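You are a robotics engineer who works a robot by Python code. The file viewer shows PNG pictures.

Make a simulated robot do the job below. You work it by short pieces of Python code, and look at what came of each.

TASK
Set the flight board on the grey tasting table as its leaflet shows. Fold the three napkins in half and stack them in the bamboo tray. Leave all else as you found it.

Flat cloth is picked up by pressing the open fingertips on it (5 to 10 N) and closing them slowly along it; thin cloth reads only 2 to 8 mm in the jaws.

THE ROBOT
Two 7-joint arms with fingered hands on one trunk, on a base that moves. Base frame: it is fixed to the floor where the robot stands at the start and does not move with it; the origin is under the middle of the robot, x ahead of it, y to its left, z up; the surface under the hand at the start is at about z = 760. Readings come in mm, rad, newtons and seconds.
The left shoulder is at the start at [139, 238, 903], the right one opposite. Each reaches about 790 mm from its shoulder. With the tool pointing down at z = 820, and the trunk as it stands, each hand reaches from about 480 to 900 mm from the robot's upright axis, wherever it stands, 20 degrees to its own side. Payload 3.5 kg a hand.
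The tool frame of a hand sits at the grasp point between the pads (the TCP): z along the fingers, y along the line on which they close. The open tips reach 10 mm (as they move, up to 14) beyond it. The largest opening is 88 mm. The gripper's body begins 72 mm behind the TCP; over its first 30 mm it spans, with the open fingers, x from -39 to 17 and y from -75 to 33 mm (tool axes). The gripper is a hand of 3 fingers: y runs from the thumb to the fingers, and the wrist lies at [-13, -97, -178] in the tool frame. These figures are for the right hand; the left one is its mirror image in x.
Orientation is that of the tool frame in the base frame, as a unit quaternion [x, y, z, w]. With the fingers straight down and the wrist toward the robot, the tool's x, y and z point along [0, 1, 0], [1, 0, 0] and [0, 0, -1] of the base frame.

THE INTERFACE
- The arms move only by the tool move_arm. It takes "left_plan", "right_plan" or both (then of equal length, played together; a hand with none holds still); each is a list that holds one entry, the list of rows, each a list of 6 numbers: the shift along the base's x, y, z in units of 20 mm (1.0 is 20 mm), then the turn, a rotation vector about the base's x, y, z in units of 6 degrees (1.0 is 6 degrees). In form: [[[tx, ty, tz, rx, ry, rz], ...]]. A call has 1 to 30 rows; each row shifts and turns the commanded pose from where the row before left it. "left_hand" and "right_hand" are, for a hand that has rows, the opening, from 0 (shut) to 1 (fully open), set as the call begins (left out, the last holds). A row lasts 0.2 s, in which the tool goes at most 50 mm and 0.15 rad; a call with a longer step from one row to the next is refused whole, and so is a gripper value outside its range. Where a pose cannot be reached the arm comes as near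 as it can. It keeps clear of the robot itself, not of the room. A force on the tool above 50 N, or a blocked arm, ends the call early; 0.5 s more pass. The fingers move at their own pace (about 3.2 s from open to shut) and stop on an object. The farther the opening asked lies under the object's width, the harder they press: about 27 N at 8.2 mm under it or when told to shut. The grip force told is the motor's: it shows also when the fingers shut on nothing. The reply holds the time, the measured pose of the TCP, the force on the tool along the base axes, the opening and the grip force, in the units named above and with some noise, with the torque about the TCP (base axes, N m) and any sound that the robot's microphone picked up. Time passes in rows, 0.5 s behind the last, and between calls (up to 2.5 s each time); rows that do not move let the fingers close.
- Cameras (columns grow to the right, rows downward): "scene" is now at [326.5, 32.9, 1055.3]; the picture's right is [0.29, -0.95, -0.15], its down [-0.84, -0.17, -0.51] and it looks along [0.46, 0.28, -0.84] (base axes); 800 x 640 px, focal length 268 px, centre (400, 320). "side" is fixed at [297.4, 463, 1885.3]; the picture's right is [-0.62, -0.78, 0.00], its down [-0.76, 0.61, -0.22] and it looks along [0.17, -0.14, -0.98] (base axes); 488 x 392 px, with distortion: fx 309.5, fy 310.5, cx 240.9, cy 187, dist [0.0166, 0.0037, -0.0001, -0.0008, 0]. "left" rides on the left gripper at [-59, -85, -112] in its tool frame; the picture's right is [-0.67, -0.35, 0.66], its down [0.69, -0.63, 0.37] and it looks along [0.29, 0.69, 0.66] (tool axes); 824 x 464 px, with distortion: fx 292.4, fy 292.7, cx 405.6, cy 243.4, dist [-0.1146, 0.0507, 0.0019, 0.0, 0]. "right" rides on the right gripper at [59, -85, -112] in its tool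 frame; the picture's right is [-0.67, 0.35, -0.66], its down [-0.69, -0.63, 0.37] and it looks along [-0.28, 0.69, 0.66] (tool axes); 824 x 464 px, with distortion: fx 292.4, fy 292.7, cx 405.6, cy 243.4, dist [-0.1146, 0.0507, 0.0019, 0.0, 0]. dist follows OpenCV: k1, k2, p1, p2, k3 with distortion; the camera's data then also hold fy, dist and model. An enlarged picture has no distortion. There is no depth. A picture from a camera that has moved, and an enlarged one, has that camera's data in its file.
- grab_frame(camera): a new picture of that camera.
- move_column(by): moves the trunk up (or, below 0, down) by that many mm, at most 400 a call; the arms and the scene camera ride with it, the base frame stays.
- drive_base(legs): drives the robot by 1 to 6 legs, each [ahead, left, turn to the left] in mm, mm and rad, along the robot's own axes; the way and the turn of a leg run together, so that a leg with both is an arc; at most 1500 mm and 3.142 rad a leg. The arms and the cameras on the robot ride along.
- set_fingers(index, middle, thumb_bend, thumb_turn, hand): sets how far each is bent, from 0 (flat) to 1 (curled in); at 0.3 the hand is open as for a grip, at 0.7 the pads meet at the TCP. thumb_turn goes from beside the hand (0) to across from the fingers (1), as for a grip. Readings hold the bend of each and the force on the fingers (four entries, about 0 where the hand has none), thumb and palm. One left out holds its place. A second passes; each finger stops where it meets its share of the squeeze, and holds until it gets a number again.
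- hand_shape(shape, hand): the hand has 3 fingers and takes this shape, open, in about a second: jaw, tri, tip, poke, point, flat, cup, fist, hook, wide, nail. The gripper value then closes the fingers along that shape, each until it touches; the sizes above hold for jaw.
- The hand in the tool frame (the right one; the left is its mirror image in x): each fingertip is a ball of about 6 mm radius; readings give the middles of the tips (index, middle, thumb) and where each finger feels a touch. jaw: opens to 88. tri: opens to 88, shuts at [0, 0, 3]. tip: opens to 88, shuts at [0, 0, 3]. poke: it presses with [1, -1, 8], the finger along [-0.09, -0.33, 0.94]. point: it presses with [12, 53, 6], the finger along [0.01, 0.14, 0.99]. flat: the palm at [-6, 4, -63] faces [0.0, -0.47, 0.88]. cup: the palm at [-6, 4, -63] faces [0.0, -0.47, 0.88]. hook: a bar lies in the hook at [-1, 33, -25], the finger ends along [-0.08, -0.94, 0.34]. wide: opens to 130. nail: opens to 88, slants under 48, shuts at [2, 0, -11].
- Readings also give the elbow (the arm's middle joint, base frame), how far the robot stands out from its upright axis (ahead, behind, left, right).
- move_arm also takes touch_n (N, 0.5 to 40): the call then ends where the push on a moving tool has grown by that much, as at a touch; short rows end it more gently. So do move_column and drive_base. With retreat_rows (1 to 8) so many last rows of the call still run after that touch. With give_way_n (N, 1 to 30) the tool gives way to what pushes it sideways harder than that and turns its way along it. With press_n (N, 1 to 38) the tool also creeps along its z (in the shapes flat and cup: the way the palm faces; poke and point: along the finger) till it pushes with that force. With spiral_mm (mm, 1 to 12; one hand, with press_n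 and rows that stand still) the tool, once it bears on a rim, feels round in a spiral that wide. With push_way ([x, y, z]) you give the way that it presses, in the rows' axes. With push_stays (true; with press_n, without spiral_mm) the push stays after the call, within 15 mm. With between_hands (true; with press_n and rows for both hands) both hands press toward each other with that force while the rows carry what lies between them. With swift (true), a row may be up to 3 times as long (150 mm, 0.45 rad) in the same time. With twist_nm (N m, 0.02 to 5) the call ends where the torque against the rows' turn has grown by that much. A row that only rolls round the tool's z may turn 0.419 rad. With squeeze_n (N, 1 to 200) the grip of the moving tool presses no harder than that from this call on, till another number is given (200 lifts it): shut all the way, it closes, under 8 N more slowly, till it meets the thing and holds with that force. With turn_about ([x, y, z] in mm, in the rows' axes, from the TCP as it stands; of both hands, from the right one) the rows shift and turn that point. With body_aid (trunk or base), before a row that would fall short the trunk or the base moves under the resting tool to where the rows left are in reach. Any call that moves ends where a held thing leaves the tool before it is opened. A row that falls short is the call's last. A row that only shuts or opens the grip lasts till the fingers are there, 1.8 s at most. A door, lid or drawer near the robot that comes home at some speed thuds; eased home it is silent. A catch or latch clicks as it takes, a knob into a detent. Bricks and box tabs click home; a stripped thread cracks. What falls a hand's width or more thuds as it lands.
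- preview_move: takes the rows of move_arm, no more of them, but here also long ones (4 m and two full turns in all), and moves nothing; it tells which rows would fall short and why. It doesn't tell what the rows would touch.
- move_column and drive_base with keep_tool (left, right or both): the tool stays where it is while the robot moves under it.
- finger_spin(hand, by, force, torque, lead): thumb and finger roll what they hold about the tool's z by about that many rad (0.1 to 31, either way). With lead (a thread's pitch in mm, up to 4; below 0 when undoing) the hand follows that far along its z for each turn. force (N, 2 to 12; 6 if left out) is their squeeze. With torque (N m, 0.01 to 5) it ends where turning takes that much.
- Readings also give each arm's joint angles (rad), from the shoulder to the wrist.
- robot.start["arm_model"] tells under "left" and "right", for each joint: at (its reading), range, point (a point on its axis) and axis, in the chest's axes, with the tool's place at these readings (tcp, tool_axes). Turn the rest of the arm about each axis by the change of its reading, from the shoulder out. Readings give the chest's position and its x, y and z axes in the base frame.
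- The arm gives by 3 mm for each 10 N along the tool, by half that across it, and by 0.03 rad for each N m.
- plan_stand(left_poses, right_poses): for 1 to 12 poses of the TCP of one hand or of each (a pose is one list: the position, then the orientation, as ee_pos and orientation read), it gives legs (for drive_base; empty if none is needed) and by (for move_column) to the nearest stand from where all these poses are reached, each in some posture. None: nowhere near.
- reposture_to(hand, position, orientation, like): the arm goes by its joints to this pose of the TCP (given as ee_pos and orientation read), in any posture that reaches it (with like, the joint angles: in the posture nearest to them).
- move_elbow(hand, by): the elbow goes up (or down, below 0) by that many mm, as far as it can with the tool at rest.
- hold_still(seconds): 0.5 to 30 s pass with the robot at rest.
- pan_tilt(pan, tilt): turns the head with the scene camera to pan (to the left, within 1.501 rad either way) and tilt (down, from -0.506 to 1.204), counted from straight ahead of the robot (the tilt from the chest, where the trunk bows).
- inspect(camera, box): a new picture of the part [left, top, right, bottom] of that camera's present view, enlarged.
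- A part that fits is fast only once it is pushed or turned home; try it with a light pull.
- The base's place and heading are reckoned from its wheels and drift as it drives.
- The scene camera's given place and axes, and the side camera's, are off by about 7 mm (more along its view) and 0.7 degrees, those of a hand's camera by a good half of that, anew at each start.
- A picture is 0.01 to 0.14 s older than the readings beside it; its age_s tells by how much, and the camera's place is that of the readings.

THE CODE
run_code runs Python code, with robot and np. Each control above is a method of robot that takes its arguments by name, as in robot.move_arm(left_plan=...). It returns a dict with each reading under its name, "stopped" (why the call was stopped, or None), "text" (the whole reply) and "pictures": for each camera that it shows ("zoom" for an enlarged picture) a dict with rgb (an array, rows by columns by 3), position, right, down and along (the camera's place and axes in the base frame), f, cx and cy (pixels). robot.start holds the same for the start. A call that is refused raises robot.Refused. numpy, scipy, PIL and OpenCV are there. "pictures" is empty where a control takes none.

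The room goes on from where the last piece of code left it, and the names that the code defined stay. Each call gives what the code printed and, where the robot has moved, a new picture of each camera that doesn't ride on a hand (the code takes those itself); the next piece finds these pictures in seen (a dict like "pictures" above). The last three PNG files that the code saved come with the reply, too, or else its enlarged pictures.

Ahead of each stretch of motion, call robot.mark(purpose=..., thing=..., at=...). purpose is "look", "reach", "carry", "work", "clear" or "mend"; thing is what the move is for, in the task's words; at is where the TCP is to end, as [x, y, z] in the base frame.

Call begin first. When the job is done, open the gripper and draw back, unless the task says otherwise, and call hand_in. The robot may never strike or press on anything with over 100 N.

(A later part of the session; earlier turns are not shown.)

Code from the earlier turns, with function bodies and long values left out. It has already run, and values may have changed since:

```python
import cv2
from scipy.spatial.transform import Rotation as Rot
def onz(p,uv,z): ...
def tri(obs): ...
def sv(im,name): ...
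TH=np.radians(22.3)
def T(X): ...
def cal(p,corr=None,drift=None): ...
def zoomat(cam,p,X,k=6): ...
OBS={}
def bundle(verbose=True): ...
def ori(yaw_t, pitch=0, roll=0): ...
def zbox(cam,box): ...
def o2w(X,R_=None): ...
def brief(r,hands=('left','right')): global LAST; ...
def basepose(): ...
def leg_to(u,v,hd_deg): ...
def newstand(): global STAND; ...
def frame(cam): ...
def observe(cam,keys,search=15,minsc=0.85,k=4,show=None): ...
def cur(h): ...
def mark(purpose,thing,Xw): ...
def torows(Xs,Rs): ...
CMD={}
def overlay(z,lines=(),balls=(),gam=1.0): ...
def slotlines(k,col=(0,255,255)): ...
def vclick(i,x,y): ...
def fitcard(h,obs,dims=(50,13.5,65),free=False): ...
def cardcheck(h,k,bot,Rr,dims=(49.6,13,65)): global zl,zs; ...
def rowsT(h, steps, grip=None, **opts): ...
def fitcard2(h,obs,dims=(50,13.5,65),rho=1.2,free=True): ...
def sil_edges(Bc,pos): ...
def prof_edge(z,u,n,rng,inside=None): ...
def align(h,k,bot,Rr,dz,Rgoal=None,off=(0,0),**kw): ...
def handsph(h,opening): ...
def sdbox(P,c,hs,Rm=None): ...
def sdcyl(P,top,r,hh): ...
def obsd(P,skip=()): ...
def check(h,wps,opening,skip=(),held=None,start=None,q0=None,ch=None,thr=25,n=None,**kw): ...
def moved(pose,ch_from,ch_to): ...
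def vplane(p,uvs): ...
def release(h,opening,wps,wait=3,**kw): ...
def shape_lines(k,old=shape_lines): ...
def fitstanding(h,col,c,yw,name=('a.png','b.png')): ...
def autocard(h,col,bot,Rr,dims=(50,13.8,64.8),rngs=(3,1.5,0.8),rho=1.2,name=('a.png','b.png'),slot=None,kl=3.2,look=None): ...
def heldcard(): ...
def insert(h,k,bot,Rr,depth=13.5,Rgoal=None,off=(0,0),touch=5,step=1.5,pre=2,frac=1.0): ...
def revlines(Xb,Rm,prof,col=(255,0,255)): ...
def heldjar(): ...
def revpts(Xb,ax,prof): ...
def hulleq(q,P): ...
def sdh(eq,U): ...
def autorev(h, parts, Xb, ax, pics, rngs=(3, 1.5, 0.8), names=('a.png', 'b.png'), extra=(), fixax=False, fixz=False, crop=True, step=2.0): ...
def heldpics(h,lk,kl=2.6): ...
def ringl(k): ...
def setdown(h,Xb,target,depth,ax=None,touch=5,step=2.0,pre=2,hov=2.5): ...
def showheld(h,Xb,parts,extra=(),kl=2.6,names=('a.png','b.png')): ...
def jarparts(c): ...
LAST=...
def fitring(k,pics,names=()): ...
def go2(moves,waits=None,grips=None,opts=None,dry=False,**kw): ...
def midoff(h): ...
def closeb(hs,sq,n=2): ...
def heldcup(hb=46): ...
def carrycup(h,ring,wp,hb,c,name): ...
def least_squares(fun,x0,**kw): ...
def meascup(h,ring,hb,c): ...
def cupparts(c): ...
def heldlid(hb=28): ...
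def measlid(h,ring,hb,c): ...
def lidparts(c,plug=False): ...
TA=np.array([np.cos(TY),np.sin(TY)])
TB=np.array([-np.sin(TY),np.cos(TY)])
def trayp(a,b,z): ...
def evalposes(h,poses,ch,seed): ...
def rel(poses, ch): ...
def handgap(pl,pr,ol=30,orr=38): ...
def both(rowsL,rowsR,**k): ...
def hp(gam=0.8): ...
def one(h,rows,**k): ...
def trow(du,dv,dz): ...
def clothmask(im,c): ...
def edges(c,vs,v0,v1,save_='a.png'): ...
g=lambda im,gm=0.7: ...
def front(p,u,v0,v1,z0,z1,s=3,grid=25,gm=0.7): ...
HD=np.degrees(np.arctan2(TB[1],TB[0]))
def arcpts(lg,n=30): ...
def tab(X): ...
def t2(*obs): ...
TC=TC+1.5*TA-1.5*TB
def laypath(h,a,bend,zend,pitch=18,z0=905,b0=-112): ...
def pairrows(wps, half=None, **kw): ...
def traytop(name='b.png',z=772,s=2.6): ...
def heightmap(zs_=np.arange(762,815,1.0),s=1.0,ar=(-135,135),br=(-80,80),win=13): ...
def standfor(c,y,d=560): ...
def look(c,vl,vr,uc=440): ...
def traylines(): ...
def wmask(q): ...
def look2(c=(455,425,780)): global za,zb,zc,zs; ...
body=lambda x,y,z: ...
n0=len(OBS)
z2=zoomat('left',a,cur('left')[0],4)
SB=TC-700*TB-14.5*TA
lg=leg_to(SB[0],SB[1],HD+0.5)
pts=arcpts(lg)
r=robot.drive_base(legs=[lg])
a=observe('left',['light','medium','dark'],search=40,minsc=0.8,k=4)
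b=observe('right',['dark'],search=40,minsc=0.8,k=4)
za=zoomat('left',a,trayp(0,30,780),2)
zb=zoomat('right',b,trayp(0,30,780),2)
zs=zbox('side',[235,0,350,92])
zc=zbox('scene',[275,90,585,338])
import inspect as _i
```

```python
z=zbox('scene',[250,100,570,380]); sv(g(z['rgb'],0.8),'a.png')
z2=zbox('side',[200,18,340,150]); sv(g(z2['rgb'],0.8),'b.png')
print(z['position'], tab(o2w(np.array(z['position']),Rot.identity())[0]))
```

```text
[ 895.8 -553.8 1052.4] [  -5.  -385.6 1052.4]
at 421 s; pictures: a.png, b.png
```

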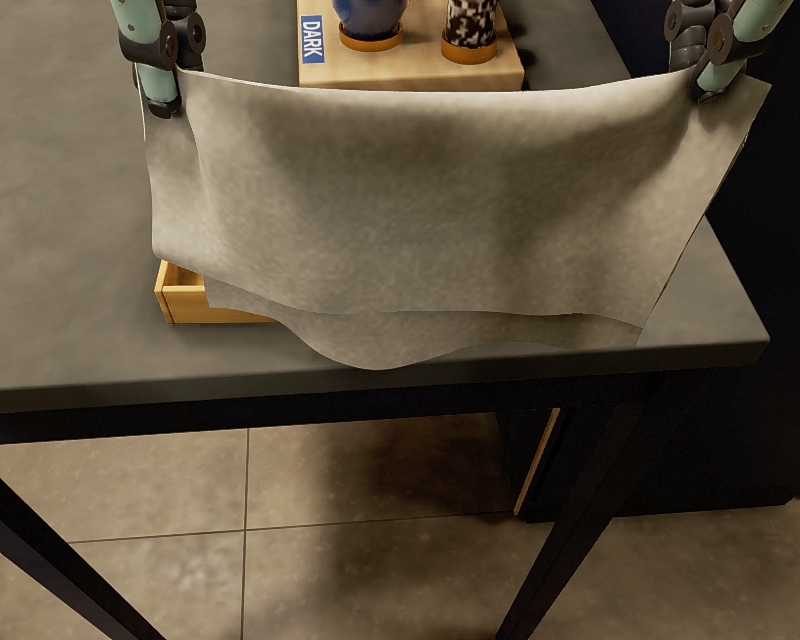

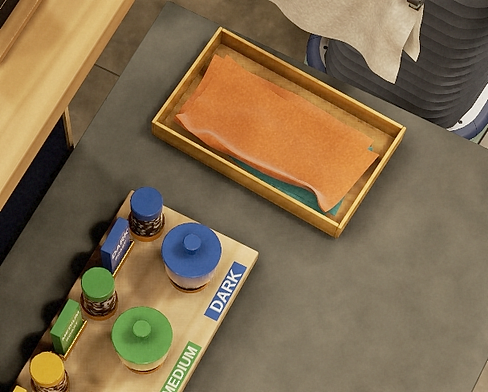

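```python
wp=[(trayp(3,-100,906),HD,3),(trayp(3,-60,896),HD,5),(trayp(3,-28,894),HD,6)]
o=pairrows(wp,vmax=15,acc=5,rnd=10)
L,Rr=torows(*o['left']),torows(*o['right']); print(len(L))
print(robot.preview_move(left_plan=[L],right_plan=[Rr])['text'].split('\n')[0])
mark('carry','white napkin',o['right'][0][-1])
r=both(L,Rr)
for h in ['left','right']: print(h, tab(cur(h)[0]))
z=zbox('scene',[285,110,535,310]); sv(g(z['rgb'],0.8),'a.png')
hp(); traytop(z=775)
```

```text
12
every row is in reach
t 424.8 stopped: None {}
  left [ 580.4 -447.1  894.1] yaw 83.1 z [0.011, 0.106, -0.994] F [-0.6 -0.8  0.6] w 0.0 gf 8.2 ff [0.0, 0.0, 0.0, 0.0, 0.0, 0.0] q [2.13, 0.98, -1.06, 1.66, 1.7, -1.85, 1.66]
  right [ 773.4 -459.9  893.8] yaw 89.1 z [0.002, 0.103, -0.995] F [-0.7  1.5  0.7] w 1.7 gf 9.0 ff [0.0, 0.1, 0.0, 0.0, 0.1, 0.0] q [2.19, 1.05, -1.17, 1.67, 1.72, -1.74, 1.6]
   [[-7.7, 0.3, 3.4], [8.4, 2.0, 3.6], [2.2, -6.3, 3.6]] [[5.0, 7.8, 2.8], [-8.2, 4.1, 2.9], [-0.4, -1.3, 0.3]]
left [-93.3 -27.9 894.1]
right [100.1 -27.6 893.8]
at 425 s; pictures: scene, side, a.png, h.png, b.png
```

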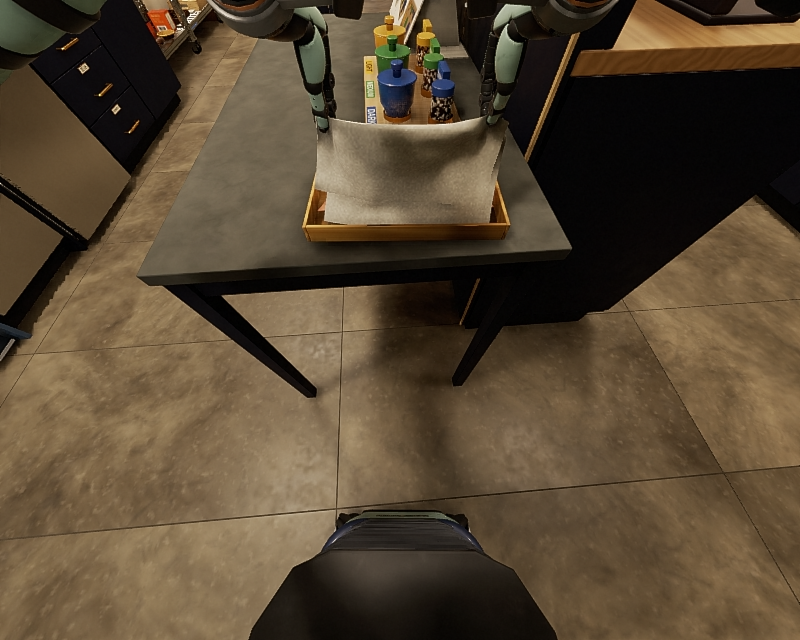

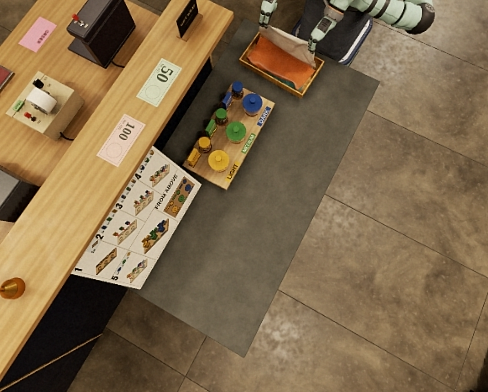

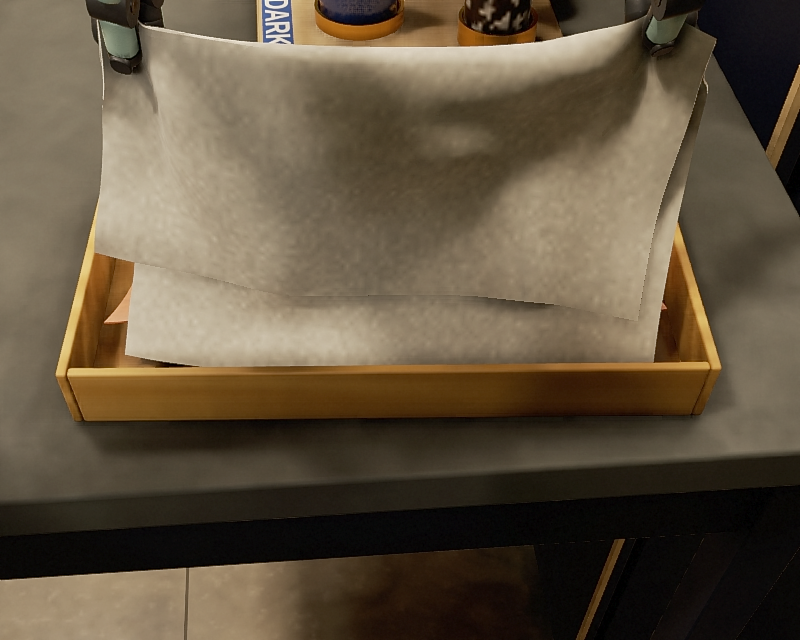

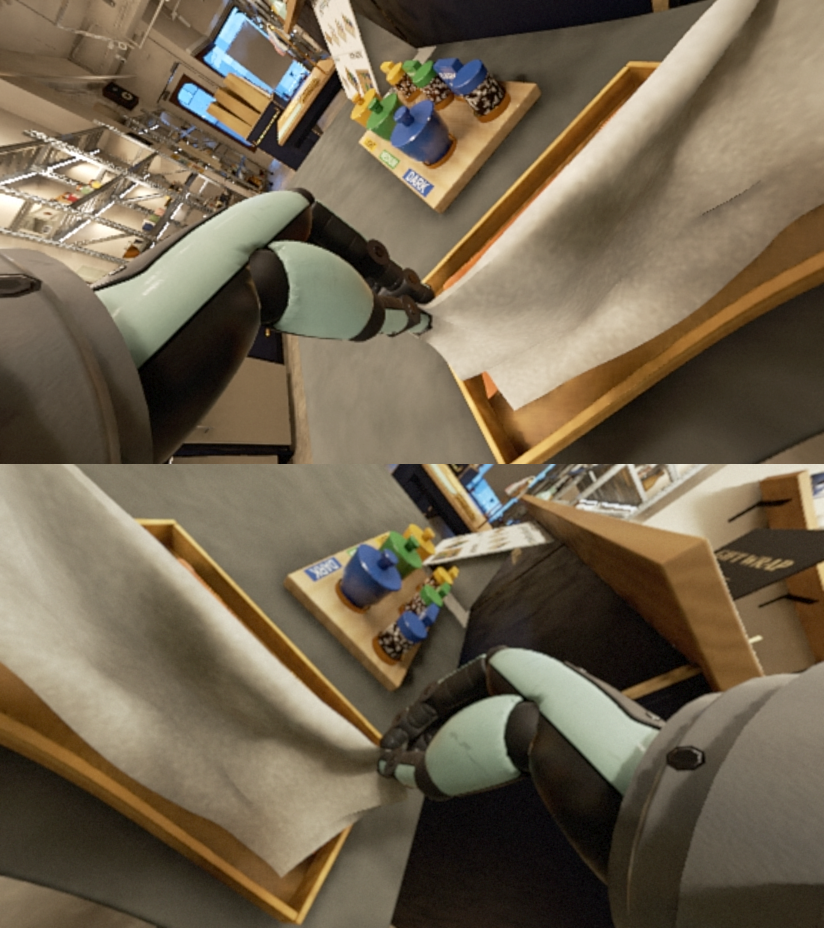

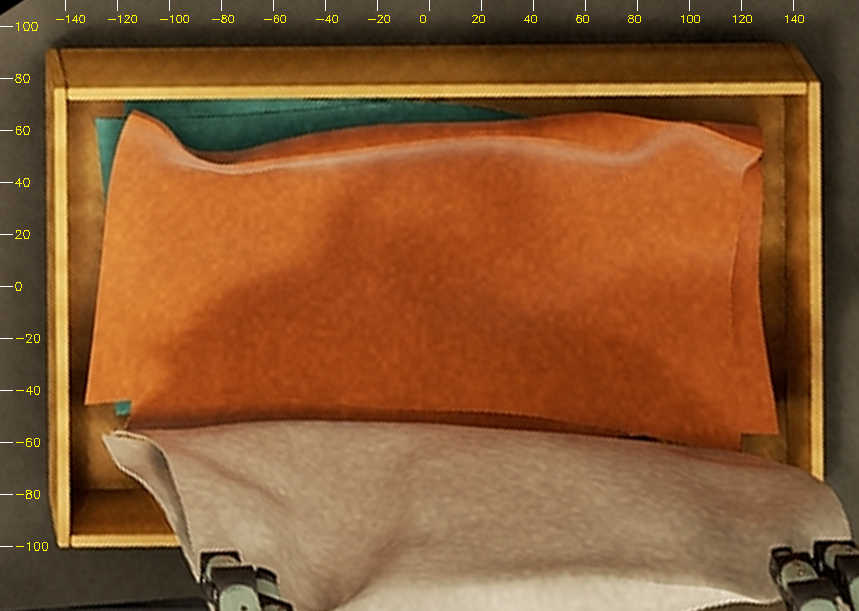

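```python
a,b=hp()
for nm,args in [('far L',((z,(126,355)),(a,(515,410)))),('near L',((z,(93,252)),(a,(459,380)))),('near R',((z,(638,320)),(b,(284,412))))]:
    X=t2(*args); print(nm,X, tab(X[0] if isinstance(X,tuple) else X))
zr=zbox('right',[60,230,420,463]); sv(g(zr['rgb'],0.7),'c.png')
zl=zbox('left',[400,220,800,463]); sv(g(zl['rgb'],0.7),'d.png')
```

```text
far L (array([ 688.5, -231.3,  771.3]), [[-0.9, -0.2], [0.5, -0.3]]) [-122.5  -58.1  771.3]
near L (array([ 669.8, -209.1,  806.3]), [[-2.7, -1.0], [1.5, -0.8]]) [-133.2  -31.1  806.3]
near R (array([ 915.7, -174.2,  803.8]), [[6.9, -1.3], [-3.7, -2.9]]) [111.1 -75.7 803.8]
at 425 s; pictures: h.png, c.png, d.png
```

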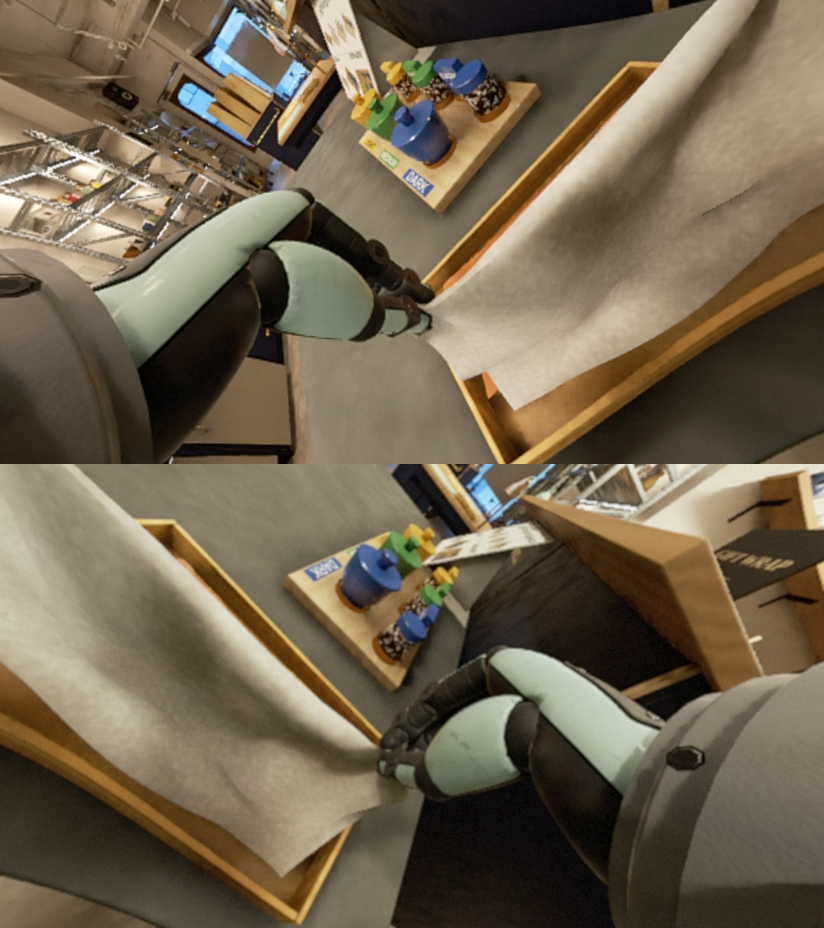

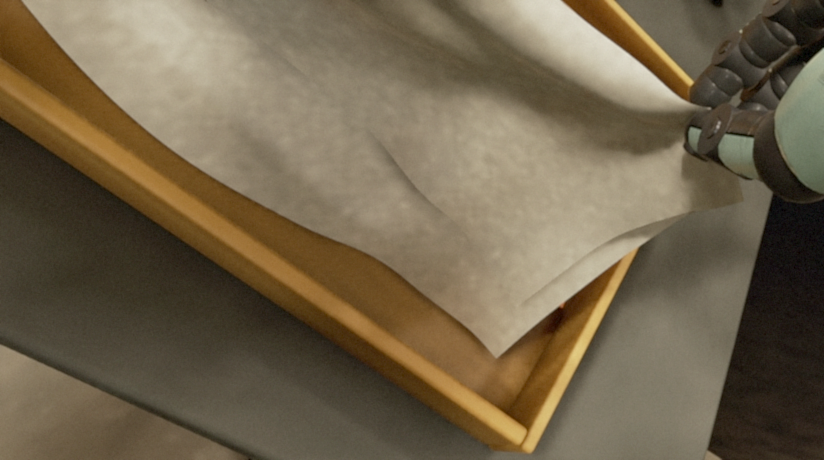

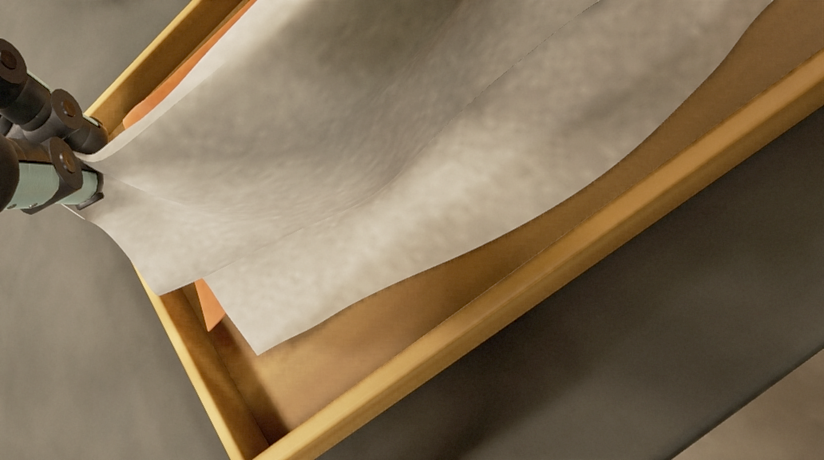

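```python
for nm,args in [('near R',((z,(638,320)),(zr,(520,306)))),('far L',((z,(126,355)),(zl,(257,354)))),('near L',((z,(93,252)),(zl,(161,294))))]:
    X=t2(*args); print(nm,X[1], tab(X[0]))
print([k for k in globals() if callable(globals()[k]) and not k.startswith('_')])
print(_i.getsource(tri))
```

```text
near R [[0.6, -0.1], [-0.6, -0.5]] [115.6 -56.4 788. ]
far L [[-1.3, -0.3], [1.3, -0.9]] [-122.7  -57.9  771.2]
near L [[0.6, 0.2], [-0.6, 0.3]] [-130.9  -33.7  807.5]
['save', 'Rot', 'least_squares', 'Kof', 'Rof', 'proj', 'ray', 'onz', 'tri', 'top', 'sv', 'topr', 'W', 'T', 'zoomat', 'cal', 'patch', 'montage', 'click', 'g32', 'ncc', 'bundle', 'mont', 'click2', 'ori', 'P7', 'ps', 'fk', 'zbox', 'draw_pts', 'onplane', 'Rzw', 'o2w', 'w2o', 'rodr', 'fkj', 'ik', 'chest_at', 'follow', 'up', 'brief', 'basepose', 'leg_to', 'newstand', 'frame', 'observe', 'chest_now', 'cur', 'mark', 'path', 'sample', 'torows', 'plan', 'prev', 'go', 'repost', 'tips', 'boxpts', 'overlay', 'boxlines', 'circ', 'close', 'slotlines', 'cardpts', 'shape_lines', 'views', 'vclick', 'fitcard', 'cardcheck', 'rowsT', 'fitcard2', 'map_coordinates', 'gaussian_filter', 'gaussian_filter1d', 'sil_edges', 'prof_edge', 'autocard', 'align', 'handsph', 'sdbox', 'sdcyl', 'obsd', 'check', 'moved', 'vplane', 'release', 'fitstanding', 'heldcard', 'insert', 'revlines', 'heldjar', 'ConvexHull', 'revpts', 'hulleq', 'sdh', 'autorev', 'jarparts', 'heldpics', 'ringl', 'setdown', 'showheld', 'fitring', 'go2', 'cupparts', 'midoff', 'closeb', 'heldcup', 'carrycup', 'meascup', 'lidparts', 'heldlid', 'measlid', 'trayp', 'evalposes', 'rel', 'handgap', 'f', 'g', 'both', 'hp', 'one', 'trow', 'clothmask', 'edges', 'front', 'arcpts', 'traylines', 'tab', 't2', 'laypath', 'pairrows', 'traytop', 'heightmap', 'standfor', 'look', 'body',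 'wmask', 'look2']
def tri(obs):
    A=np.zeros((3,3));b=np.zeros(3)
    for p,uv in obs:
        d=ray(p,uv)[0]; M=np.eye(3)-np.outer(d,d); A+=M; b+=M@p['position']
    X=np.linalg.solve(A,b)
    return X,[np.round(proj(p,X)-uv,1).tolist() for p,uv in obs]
at 425 s; pictures: none, as the robot has not moved
```

```python
CMD.clear()
mv={'left':[(trayp(-91.5,-49,879),ori(HD-3,6)),(trayp(-91,-52,864),ori(HD-3,6))],
    'right':[(trayp(101,-36,886),ori(HD+3,6)),(trayp(101.5,-38,878),ori(HD+3,6))]}
print((cur('left')[1]*ori(HD-3,6).inv()).magnitude(),(cur('right')[1]*ori(HD+3,6).inv()).magnitude())
go2(mv,dry=True,vmax=10,acc=4)
mark('work','white napkin',mv['right'][-1][0])
r=go2(mv,vmax=10,acc=4)
for h in ['left','right']: print(h, tab(cur(h)[0]))
z=zbox('scene',[285,110,535,310]); sv(g(z['rgb'],0.8),'a.png')
zr=zbox('right',[60,230,420,463]); zl=zbox('left',[400,220,800,463]); sv(g(np.vstack([zl['rgb'],zr['rgb']]),0.7),'c.png')
traytop(z=775)
```

```text
0.003123791508271692 0.0017380911851063309
7 rows: every row is in reach
t 426.8 stopped: None {}
  left [ 580.9 -471.4  864. ] yaw 83.1 z [0.013, 0.106, -0.994] F [-0.3  0.1  1.2] w 0.0 gf 9.1 ff [0.1, 0.0, 0.0, 0.0, 0.0, 0.1] q [2.08, 1.02, -1.09, 1.81, 1.68, -1.85, 1.77]
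  right [ 774.3 -470.5  877.7] yaw 89.1 z [0.004, 0.103, -0.995] F [-0.1  0.   1.3] w 1.7 gf 8.3 ff [0.0, 0.1, 0.0, 0.1, 0.1, 0.1] q [2.16, 1.08, -1.18, 1.75, 1.7, -1.73, 1.65]
left [-91.1 -52.1 864. ]
right [101.7 -38.1 877.7]
at 427 s; pictures: scene, side, a.png, c.png, b.png
```

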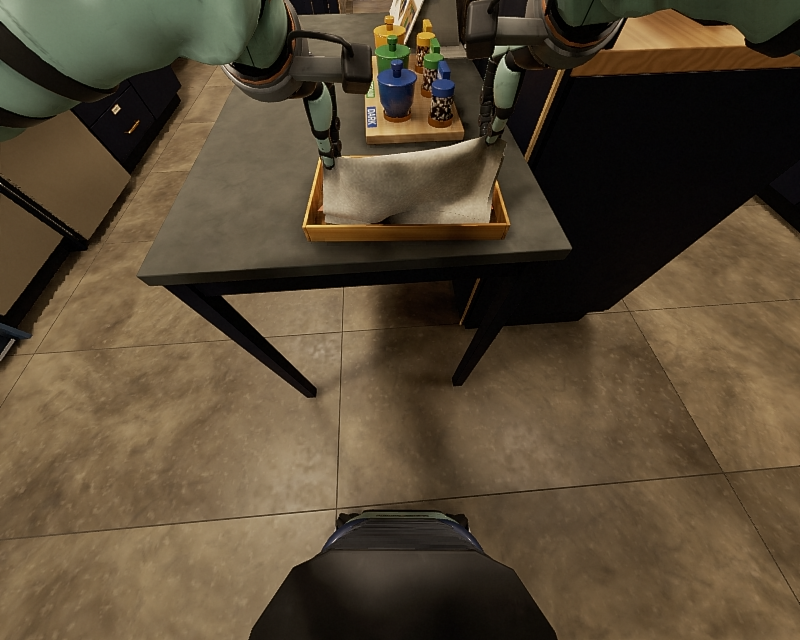

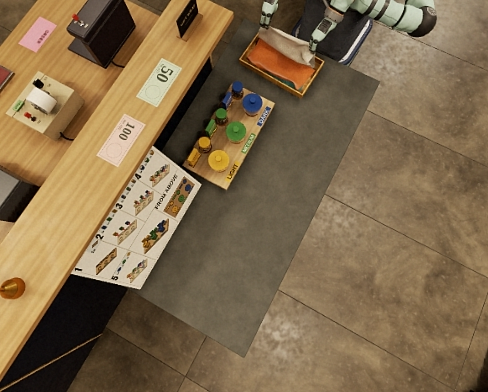

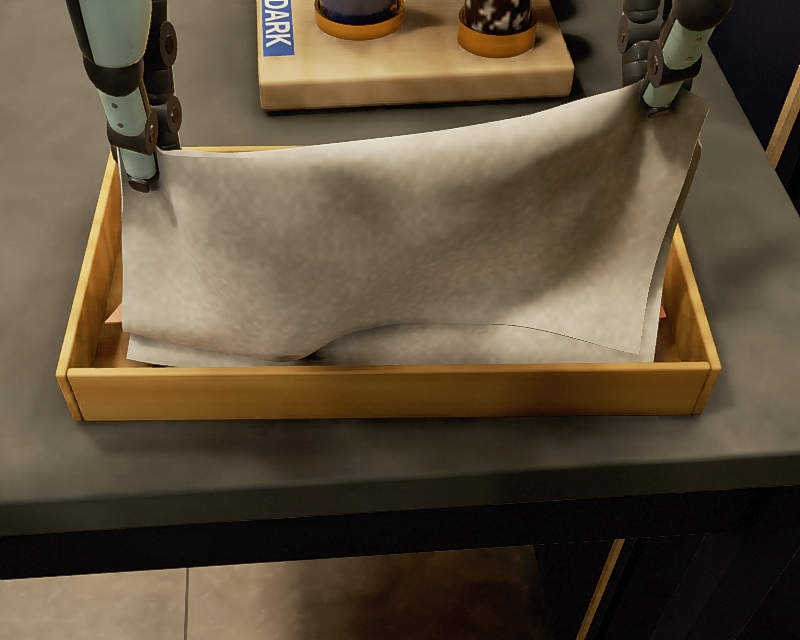

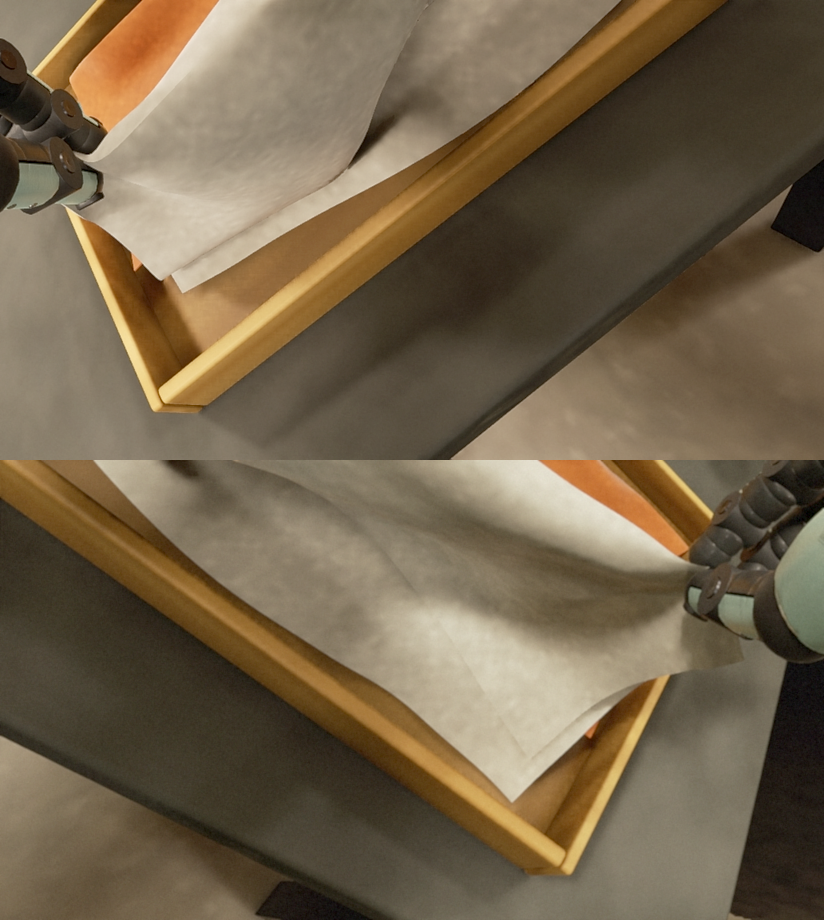

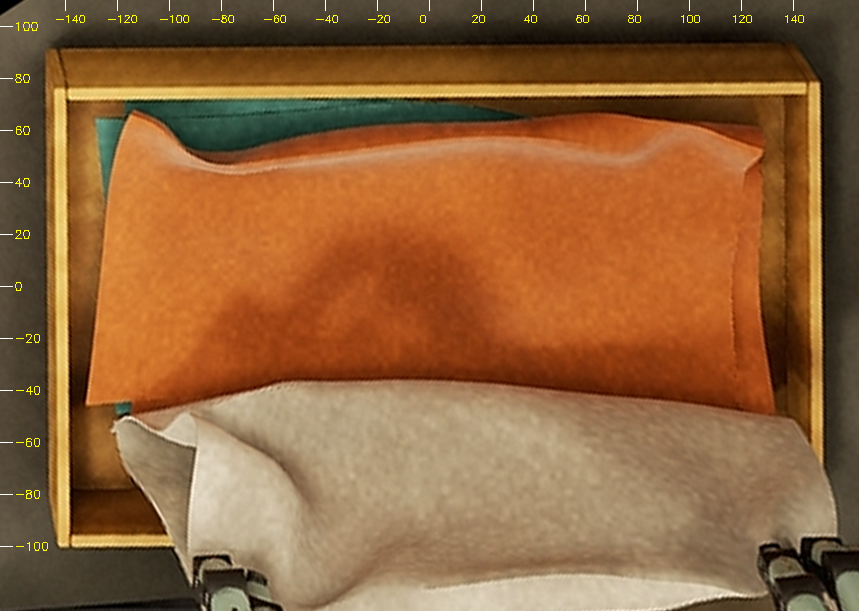

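```python
def laymv(p_end):
    ps_=np.linspace(6,p_end,5)[1:]
    Lw=[(-91.5,-24,856),(-92,7,837),(-92,27,810),(-92,33,793)]
    Rw=[(101.5,-11,865),(101,17,842),(101,35,812),(101,40,793)]
    return {'left':[(trayp(*w),ori(HD-3,p)) for w,p in zip(Lw,ps_)],'right':[(trayp(*w),ori(HD+3,p)) for w,p in zip(Rw,ps_)]}
for pe in [18,6,0,-8,-15]:
    CMD.clear(); print(pe,end=' '); go2(laymv(pe),dry=True,vmax=15,acc=5,rnd=10)
for h in ['left','right']: print([j['range'] for j in robot.start['arm_model'][h]['joints']] if 'joints' in robot.start['arm_model'][h] else robot.start['arm_model'][h].keys())
print(LAST['right_elbow'] if 'right_elbow' in LAST else [k for k in LAST.keys()])
```

```text
18 11 rows: every row is in reach
6 11 rows: every row is in reach
0 11 rows: every row is in reach
-8 11 rows: every row is in reach
-15 11 rows: every row is in reach
dict_keys(['at', 'range', 'point', 'axis', 'slides', 'tcp', 'tool_axes'])
dict_keys(['at', 'range', 'point', 'axis', 'slides', 'tcp', 'tool_axes'])
[1229.0, -357.0, 985.0]
at 427 s; pictures: scene, side
```

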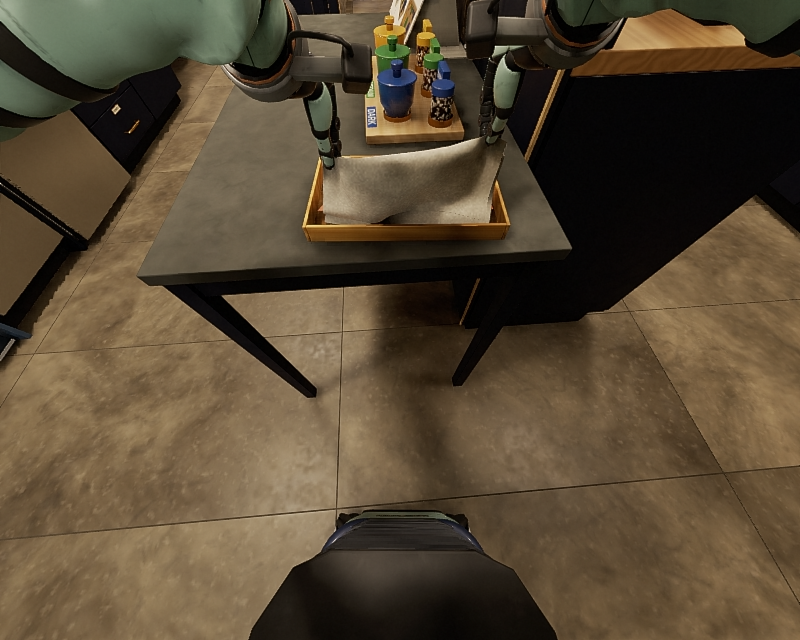

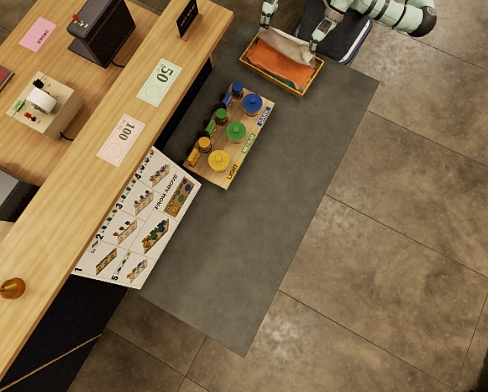

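```python
CMD.clear(); mv=laymv(12)
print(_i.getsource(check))
for h in mv: check(h,mv[h],0,25)
```

```text
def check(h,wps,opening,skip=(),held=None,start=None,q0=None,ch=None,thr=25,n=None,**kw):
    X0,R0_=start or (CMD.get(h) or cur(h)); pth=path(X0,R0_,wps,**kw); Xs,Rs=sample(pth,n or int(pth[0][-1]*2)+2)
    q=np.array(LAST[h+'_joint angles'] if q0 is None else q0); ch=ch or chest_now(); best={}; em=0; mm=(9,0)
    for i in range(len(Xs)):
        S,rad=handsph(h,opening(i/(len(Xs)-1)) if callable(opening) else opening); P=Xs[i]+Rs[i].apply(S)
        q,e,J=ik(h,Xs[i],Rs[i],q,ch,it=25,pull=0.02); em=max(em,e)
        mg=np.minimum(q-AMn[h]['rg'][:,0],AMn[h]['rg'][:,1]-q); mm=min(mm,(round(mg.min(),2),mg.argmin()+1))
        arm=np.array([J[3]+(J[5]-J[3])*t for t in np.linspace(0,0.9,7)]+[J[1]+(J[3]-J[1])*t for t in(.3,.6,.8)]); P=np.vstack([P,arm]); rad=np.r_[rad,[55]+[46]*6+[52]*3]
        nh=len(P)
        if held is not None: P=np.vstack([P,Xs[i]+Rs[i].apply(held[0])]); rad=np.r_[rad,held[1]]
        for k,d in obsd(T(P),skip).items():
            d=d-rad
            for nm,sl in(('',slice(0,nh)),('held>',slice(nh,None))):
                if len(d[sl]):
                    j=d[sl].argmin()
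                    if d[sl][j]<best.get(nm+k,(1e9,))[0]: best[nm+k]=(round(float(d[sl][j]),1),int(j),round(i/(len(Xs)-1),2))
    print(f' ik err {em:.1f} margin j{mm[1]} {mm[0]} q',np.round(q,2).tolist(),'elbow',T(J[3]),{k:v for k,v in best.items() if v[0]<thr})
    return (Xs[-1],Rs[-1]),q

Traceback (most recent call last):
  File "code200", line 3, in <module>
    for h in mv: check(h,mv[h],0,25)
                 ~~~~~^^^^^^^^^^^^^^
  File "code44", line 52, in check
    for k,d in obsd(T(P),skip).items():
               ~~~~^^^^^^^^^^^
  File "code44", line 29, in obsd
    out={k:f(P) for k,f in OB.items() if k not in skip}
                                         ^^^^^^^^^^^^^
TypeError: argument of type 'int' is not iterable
at 427 s; pictures: none, as the robot has not moved
```

```python
for h in mv: check(h,mv[h],0,thr=40)
```

```text
ik err 0.0 margin j4 0.7 q [1.9, 0.9, -1.1, 1.58, 1.27, -1.54, 1.55] elbow [ 309.2 -658.2  906.5] {'table': (21.8, 10, 1.0), 'tray': (9.7, 11, 0.85)}
 ik err 0.0 margin j4 0.76 q [1.94, 0.95, -1.17, 1.56, 1.29, -1.45, 1.5] elbow [1009.5 -713.4  917.4] {'table': (21.8, 10, 1.0), 'tray': (10.1, 11, 0.85)}
at 427 s; pictures: none, as the robot has not moved
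```

```python
mark('work','white napkin',mv['right'][-1][0])
r=go2(mv,vmax=15,acc=5,rnd=10)
for h in ['left','right']: print(h, tab(cur(h)[0]))
z=zbox('scene',[285,110,535,310]); sv(g(z['rgb'],0.8),'a.png')
hp()
traytop(z=778)
```

```text
t 429.4 stopped: None {}
  left [ 585.7 -386.8  792.7] yaw 82.9 z [0.027, 0.206, -0.978] F [-0.9 -0.6  0.3] w 0.0 gf 9.2 ff [0.1, 0.1, 0.0, 0.0, 0.0, 0.0] q [1.89, 0.9, -1.08, 1.57, 1.27, -1.54, 1.54]
  right [ 778.8 -392.6  793.6] yaw 89.2 z [-0.0, 0.21, -0.978] F [-0.7  1.6  0.3] w 1.7 gf 8.6 ff [0.1, 0.0, 0.1, 0.0, 0.0, 0.1] q [1.95, 0.96, -1.18, 1.56, 1.29, -1.43, 1.5]
left [-92.2  32.6 792.7]
right [100.9  40.  793.6]
at 429 s; pictures: scene, side, a.png, h.png, b.png
```

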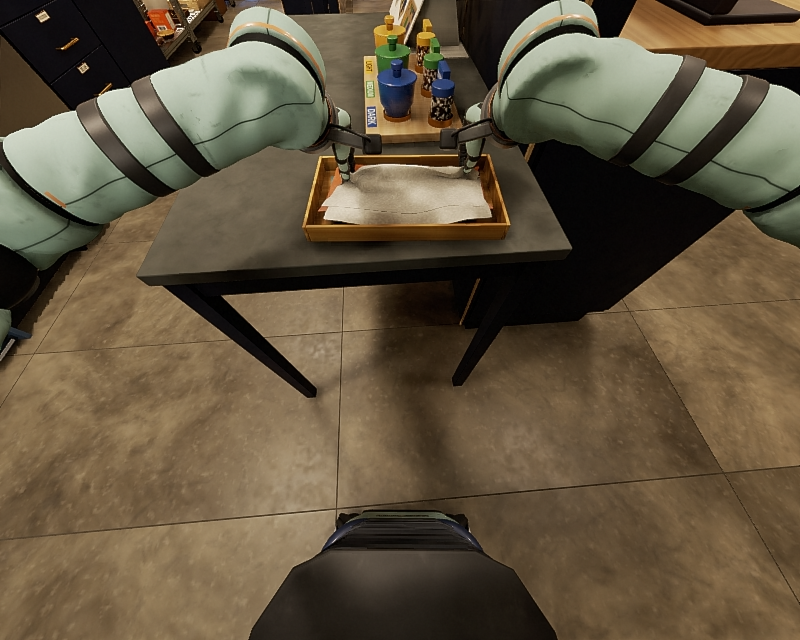

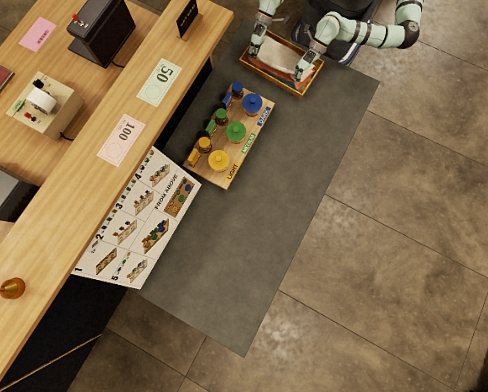

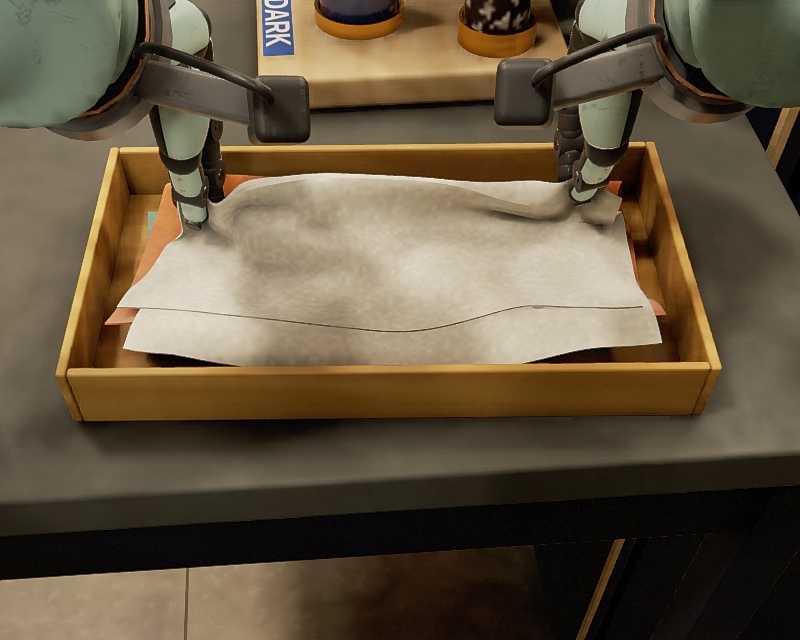

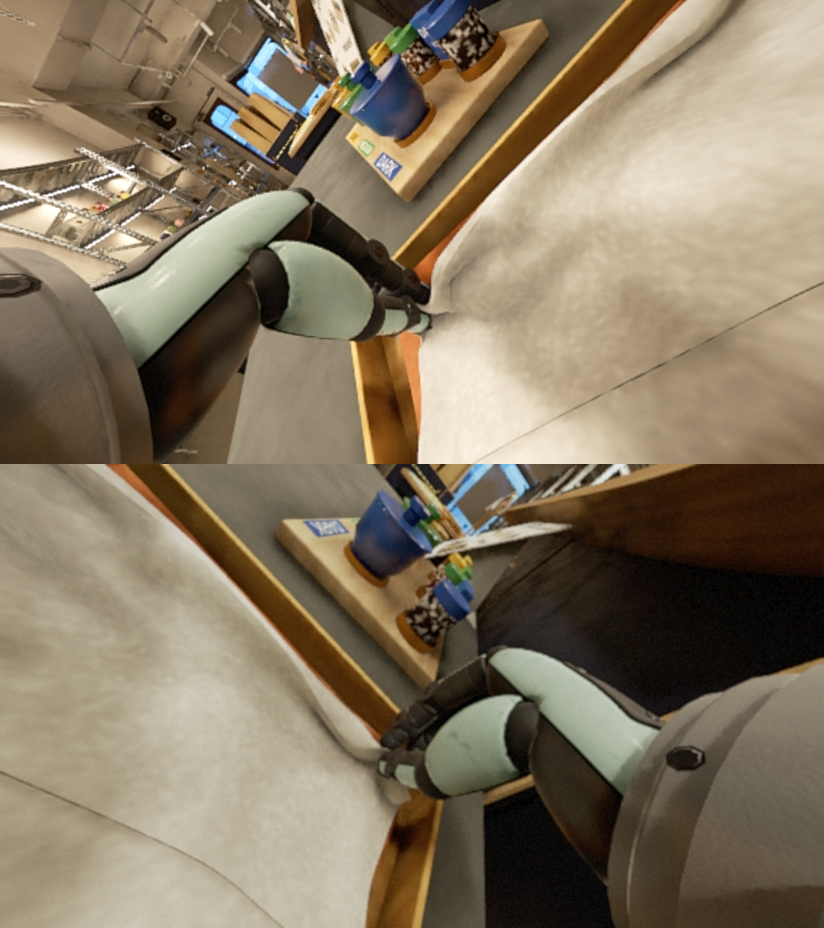

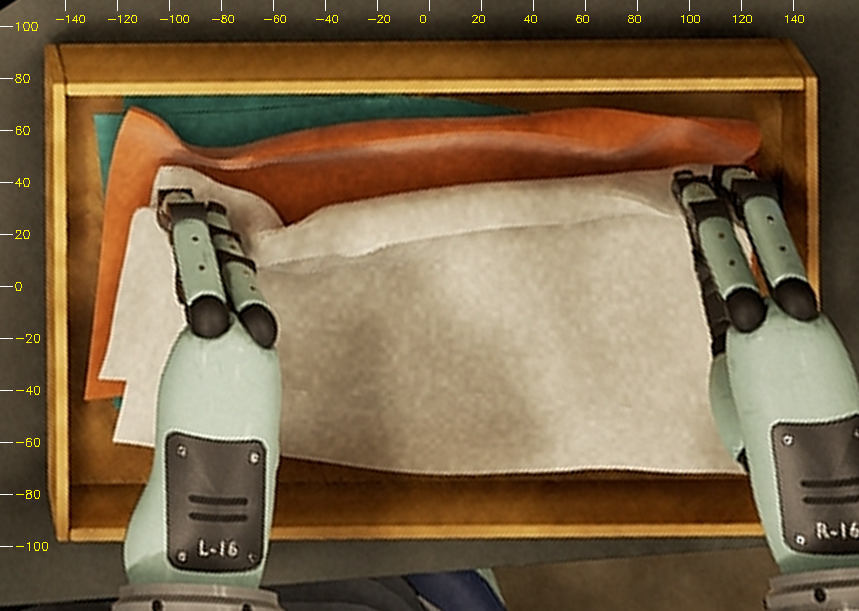

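```python
zs=zbox('side',[236,22,328,100]); sv(g(zs['rgb'],1.0),'b.png')
z=zbox('scene',[315,140,425,228]); z2=zbox('scene',[400,140,510,228]); sv(g(z['rgb'],1.0),'a.png'); sv(g(z2['rgb'],1.0),'c.png')
```

```text
at 429 s; pictures: b.png, a.png, c.png
```

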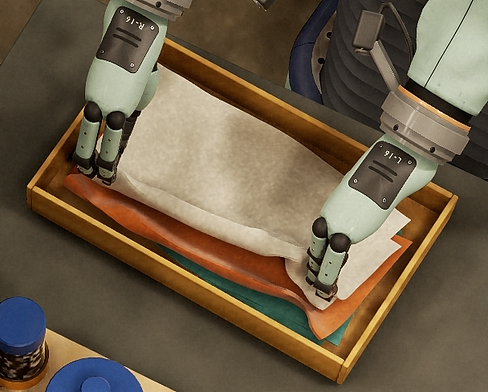

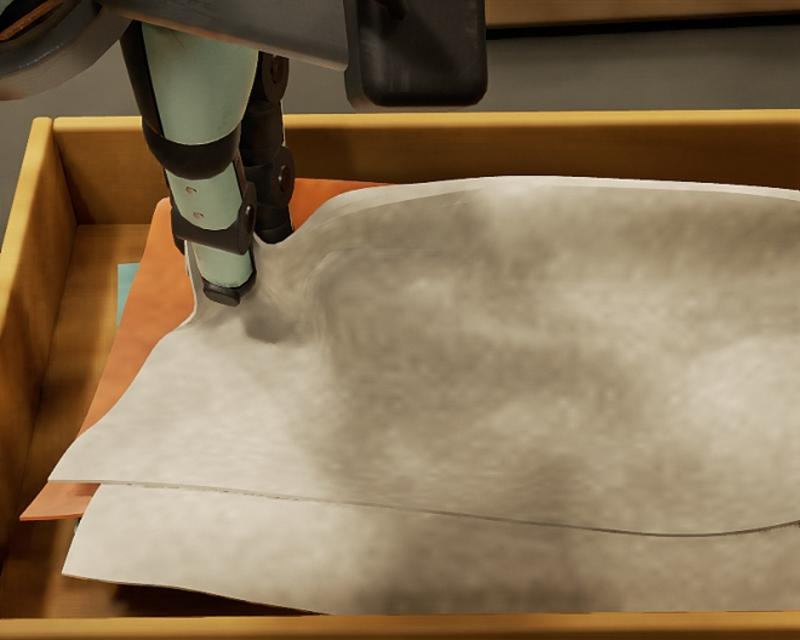

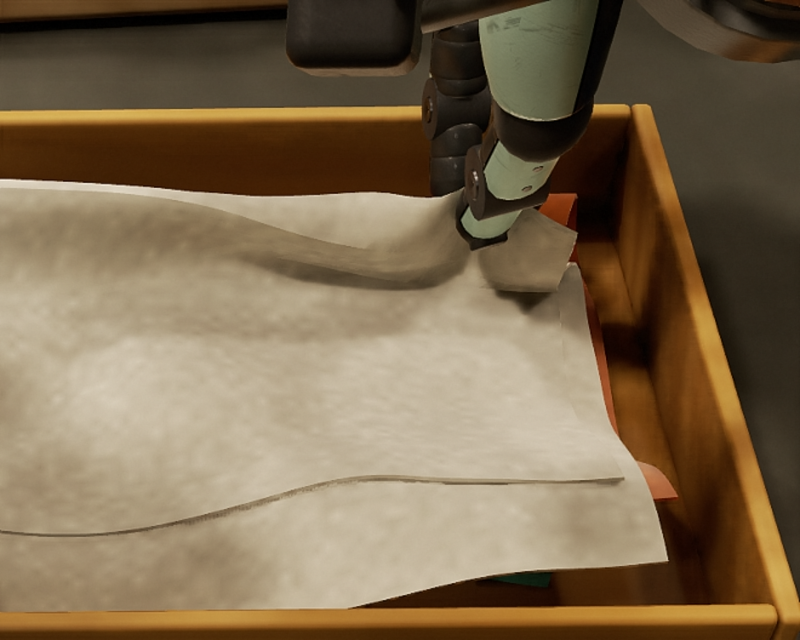

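```python
Hm,Sc,A_,B_=heightmap(zs_=np.arange(762,825,1.0))
import matplotlib
```

```text
Traceback (most recent call last):
  File "code204", line 2, in <module>
    import matplotlib
ModuleNotFoundError: No module named 'matplotlib'
at 429 s; pictures: 1371_zoom.png, 1372_zoom.png, 1373_zoom.png
```

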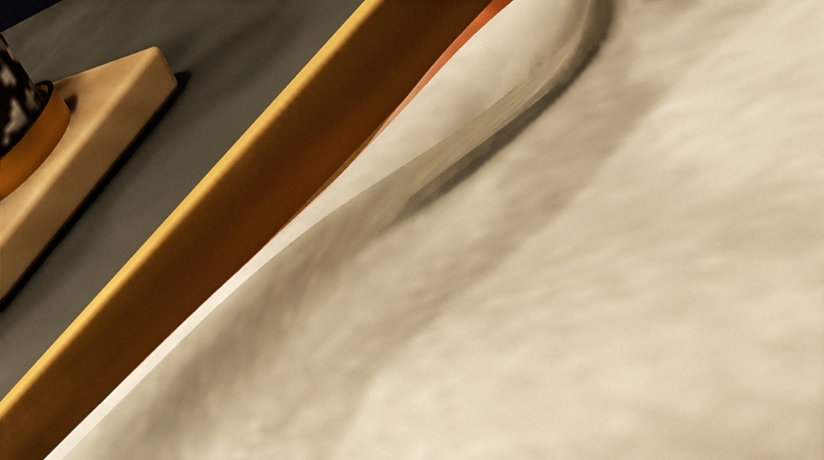

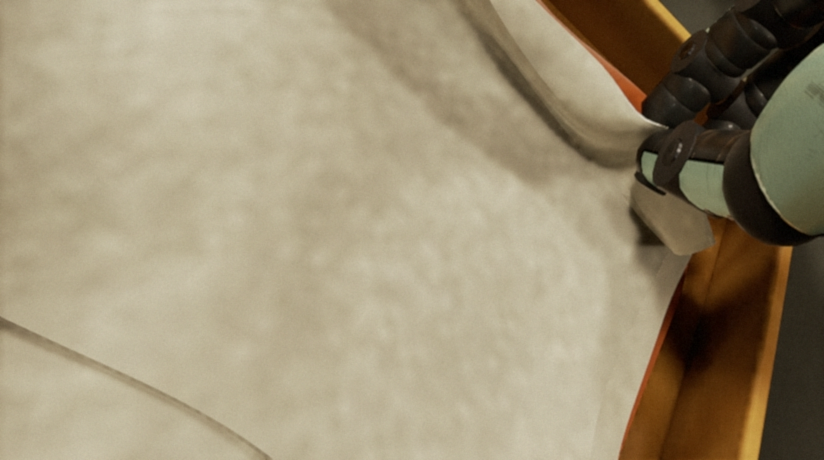

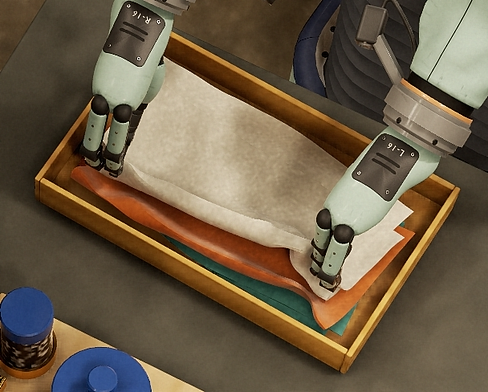

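```python
def showh(Hm,Sc,A_,B_):
    im=cv2.applyColorMap(np.clip((Hm-762)*255/55,0,255).astype(np.uint8),cv2.COLORMAP_JET)[...,::-1].copy(); im[Sc<0.2]=0
    sv(cv2.resize(im,None,fx=3,fy=3,interpolation=cv2.INTER_NEAREST),'d.png')
    print('b\\a ',*['%4d'%a for a in range(-120,121,20)])
    for b_ in range(70,-80,-10):
        print('%4d'%b_,*[('%4d'%Hm[80-b_,a+135] if Sc[80-b_,a+135]>0.2 else '   .') for a in range(-120,121,20)])
showh(Hm,Sc,A_,B_)
```

```text
b\a  -120 -100  -80  -60  -40  -20    0   20   40   60   80  100  120
  70    .    .  794    .    .    .  805  803    .  769  767    .    .
  60  794    .  788    .    .  792  797  797  797  775  777    .  779
  50  797    .    .    .    .  796  794  792  790  789  789  762  769
  40    .  821  789    .    .  796  795  777  778  791  772  770    .
  30    .  818    .  800    .    .  778  802  777  776  776  770    .
  20  772    .    .  802    .    .    .    .  777  774  773  771    .
  10  772  783    .    .    .    .    .  775  776  774  772  772  768
   0  773  787    .    .    .  772    .  774  776  774  774    .    .
 -10  778  791    .  770    .  770    .  773  776  776  775  789    .
 -20    .  800    .  774  770  770    .  772  775  777    .    .    .
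 -30    .    .  768  804    .    .    .    .  775  781    .    .    .
 -40    .    .    .  802    .    .    .    .    .  820    .    .    .
 -50    .    .    .    .    .    .    .    .    .    .    .    .    .
 -60    .    .    .    .    .    .    .    .    .    .    .    .    .
 -70    .    .    .    .    .    .    .    .    .    .    .    .    .
at 429 s; pictures: d.png
```

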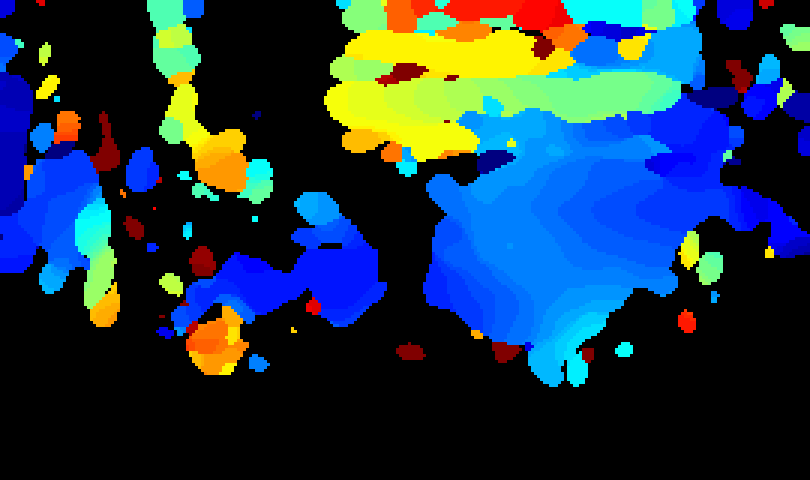

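```python
def onzz(p,uv,zz): 
    X=onz(cal(p),uv,zz); return tab(np.array(X).reshape(-1)[:3])
for nm,p_,uv in [('top L',z,(49,480)),('bot L',z,(62,574)),('top R',z2,(623,478)),('bot R',z2,(667,561)),('top mid',z2,(30,535)),('top a=60',z2,(370,478))]:
    print(nm,[onzz(p_,uv,zz).round(0).tolist() for zz in (770,774)])
```

```text
top L [[-131.0, -22.0, 770.0], [-130.0, -28.0, 774.0]]
bot L [[-124.0, -52.0, 770.0], [-123.0, -57.0, 774.0]]
top R [[127.0, -24.0, 770.0], [125.0, -29.0, 774.0]]
bot R [[132.0, -50.0, 770.0], [130.0, -55.0, 774.0]]
top mid [[-1.0, -41.0, 770.0], [-1.0, -46.0, 774.0]]
top a=60 [[72.0, -23.0, 770.0], [71.0, -28.0, 774.0]]
at 429 s; pictures: none, as the robot has not moved
```

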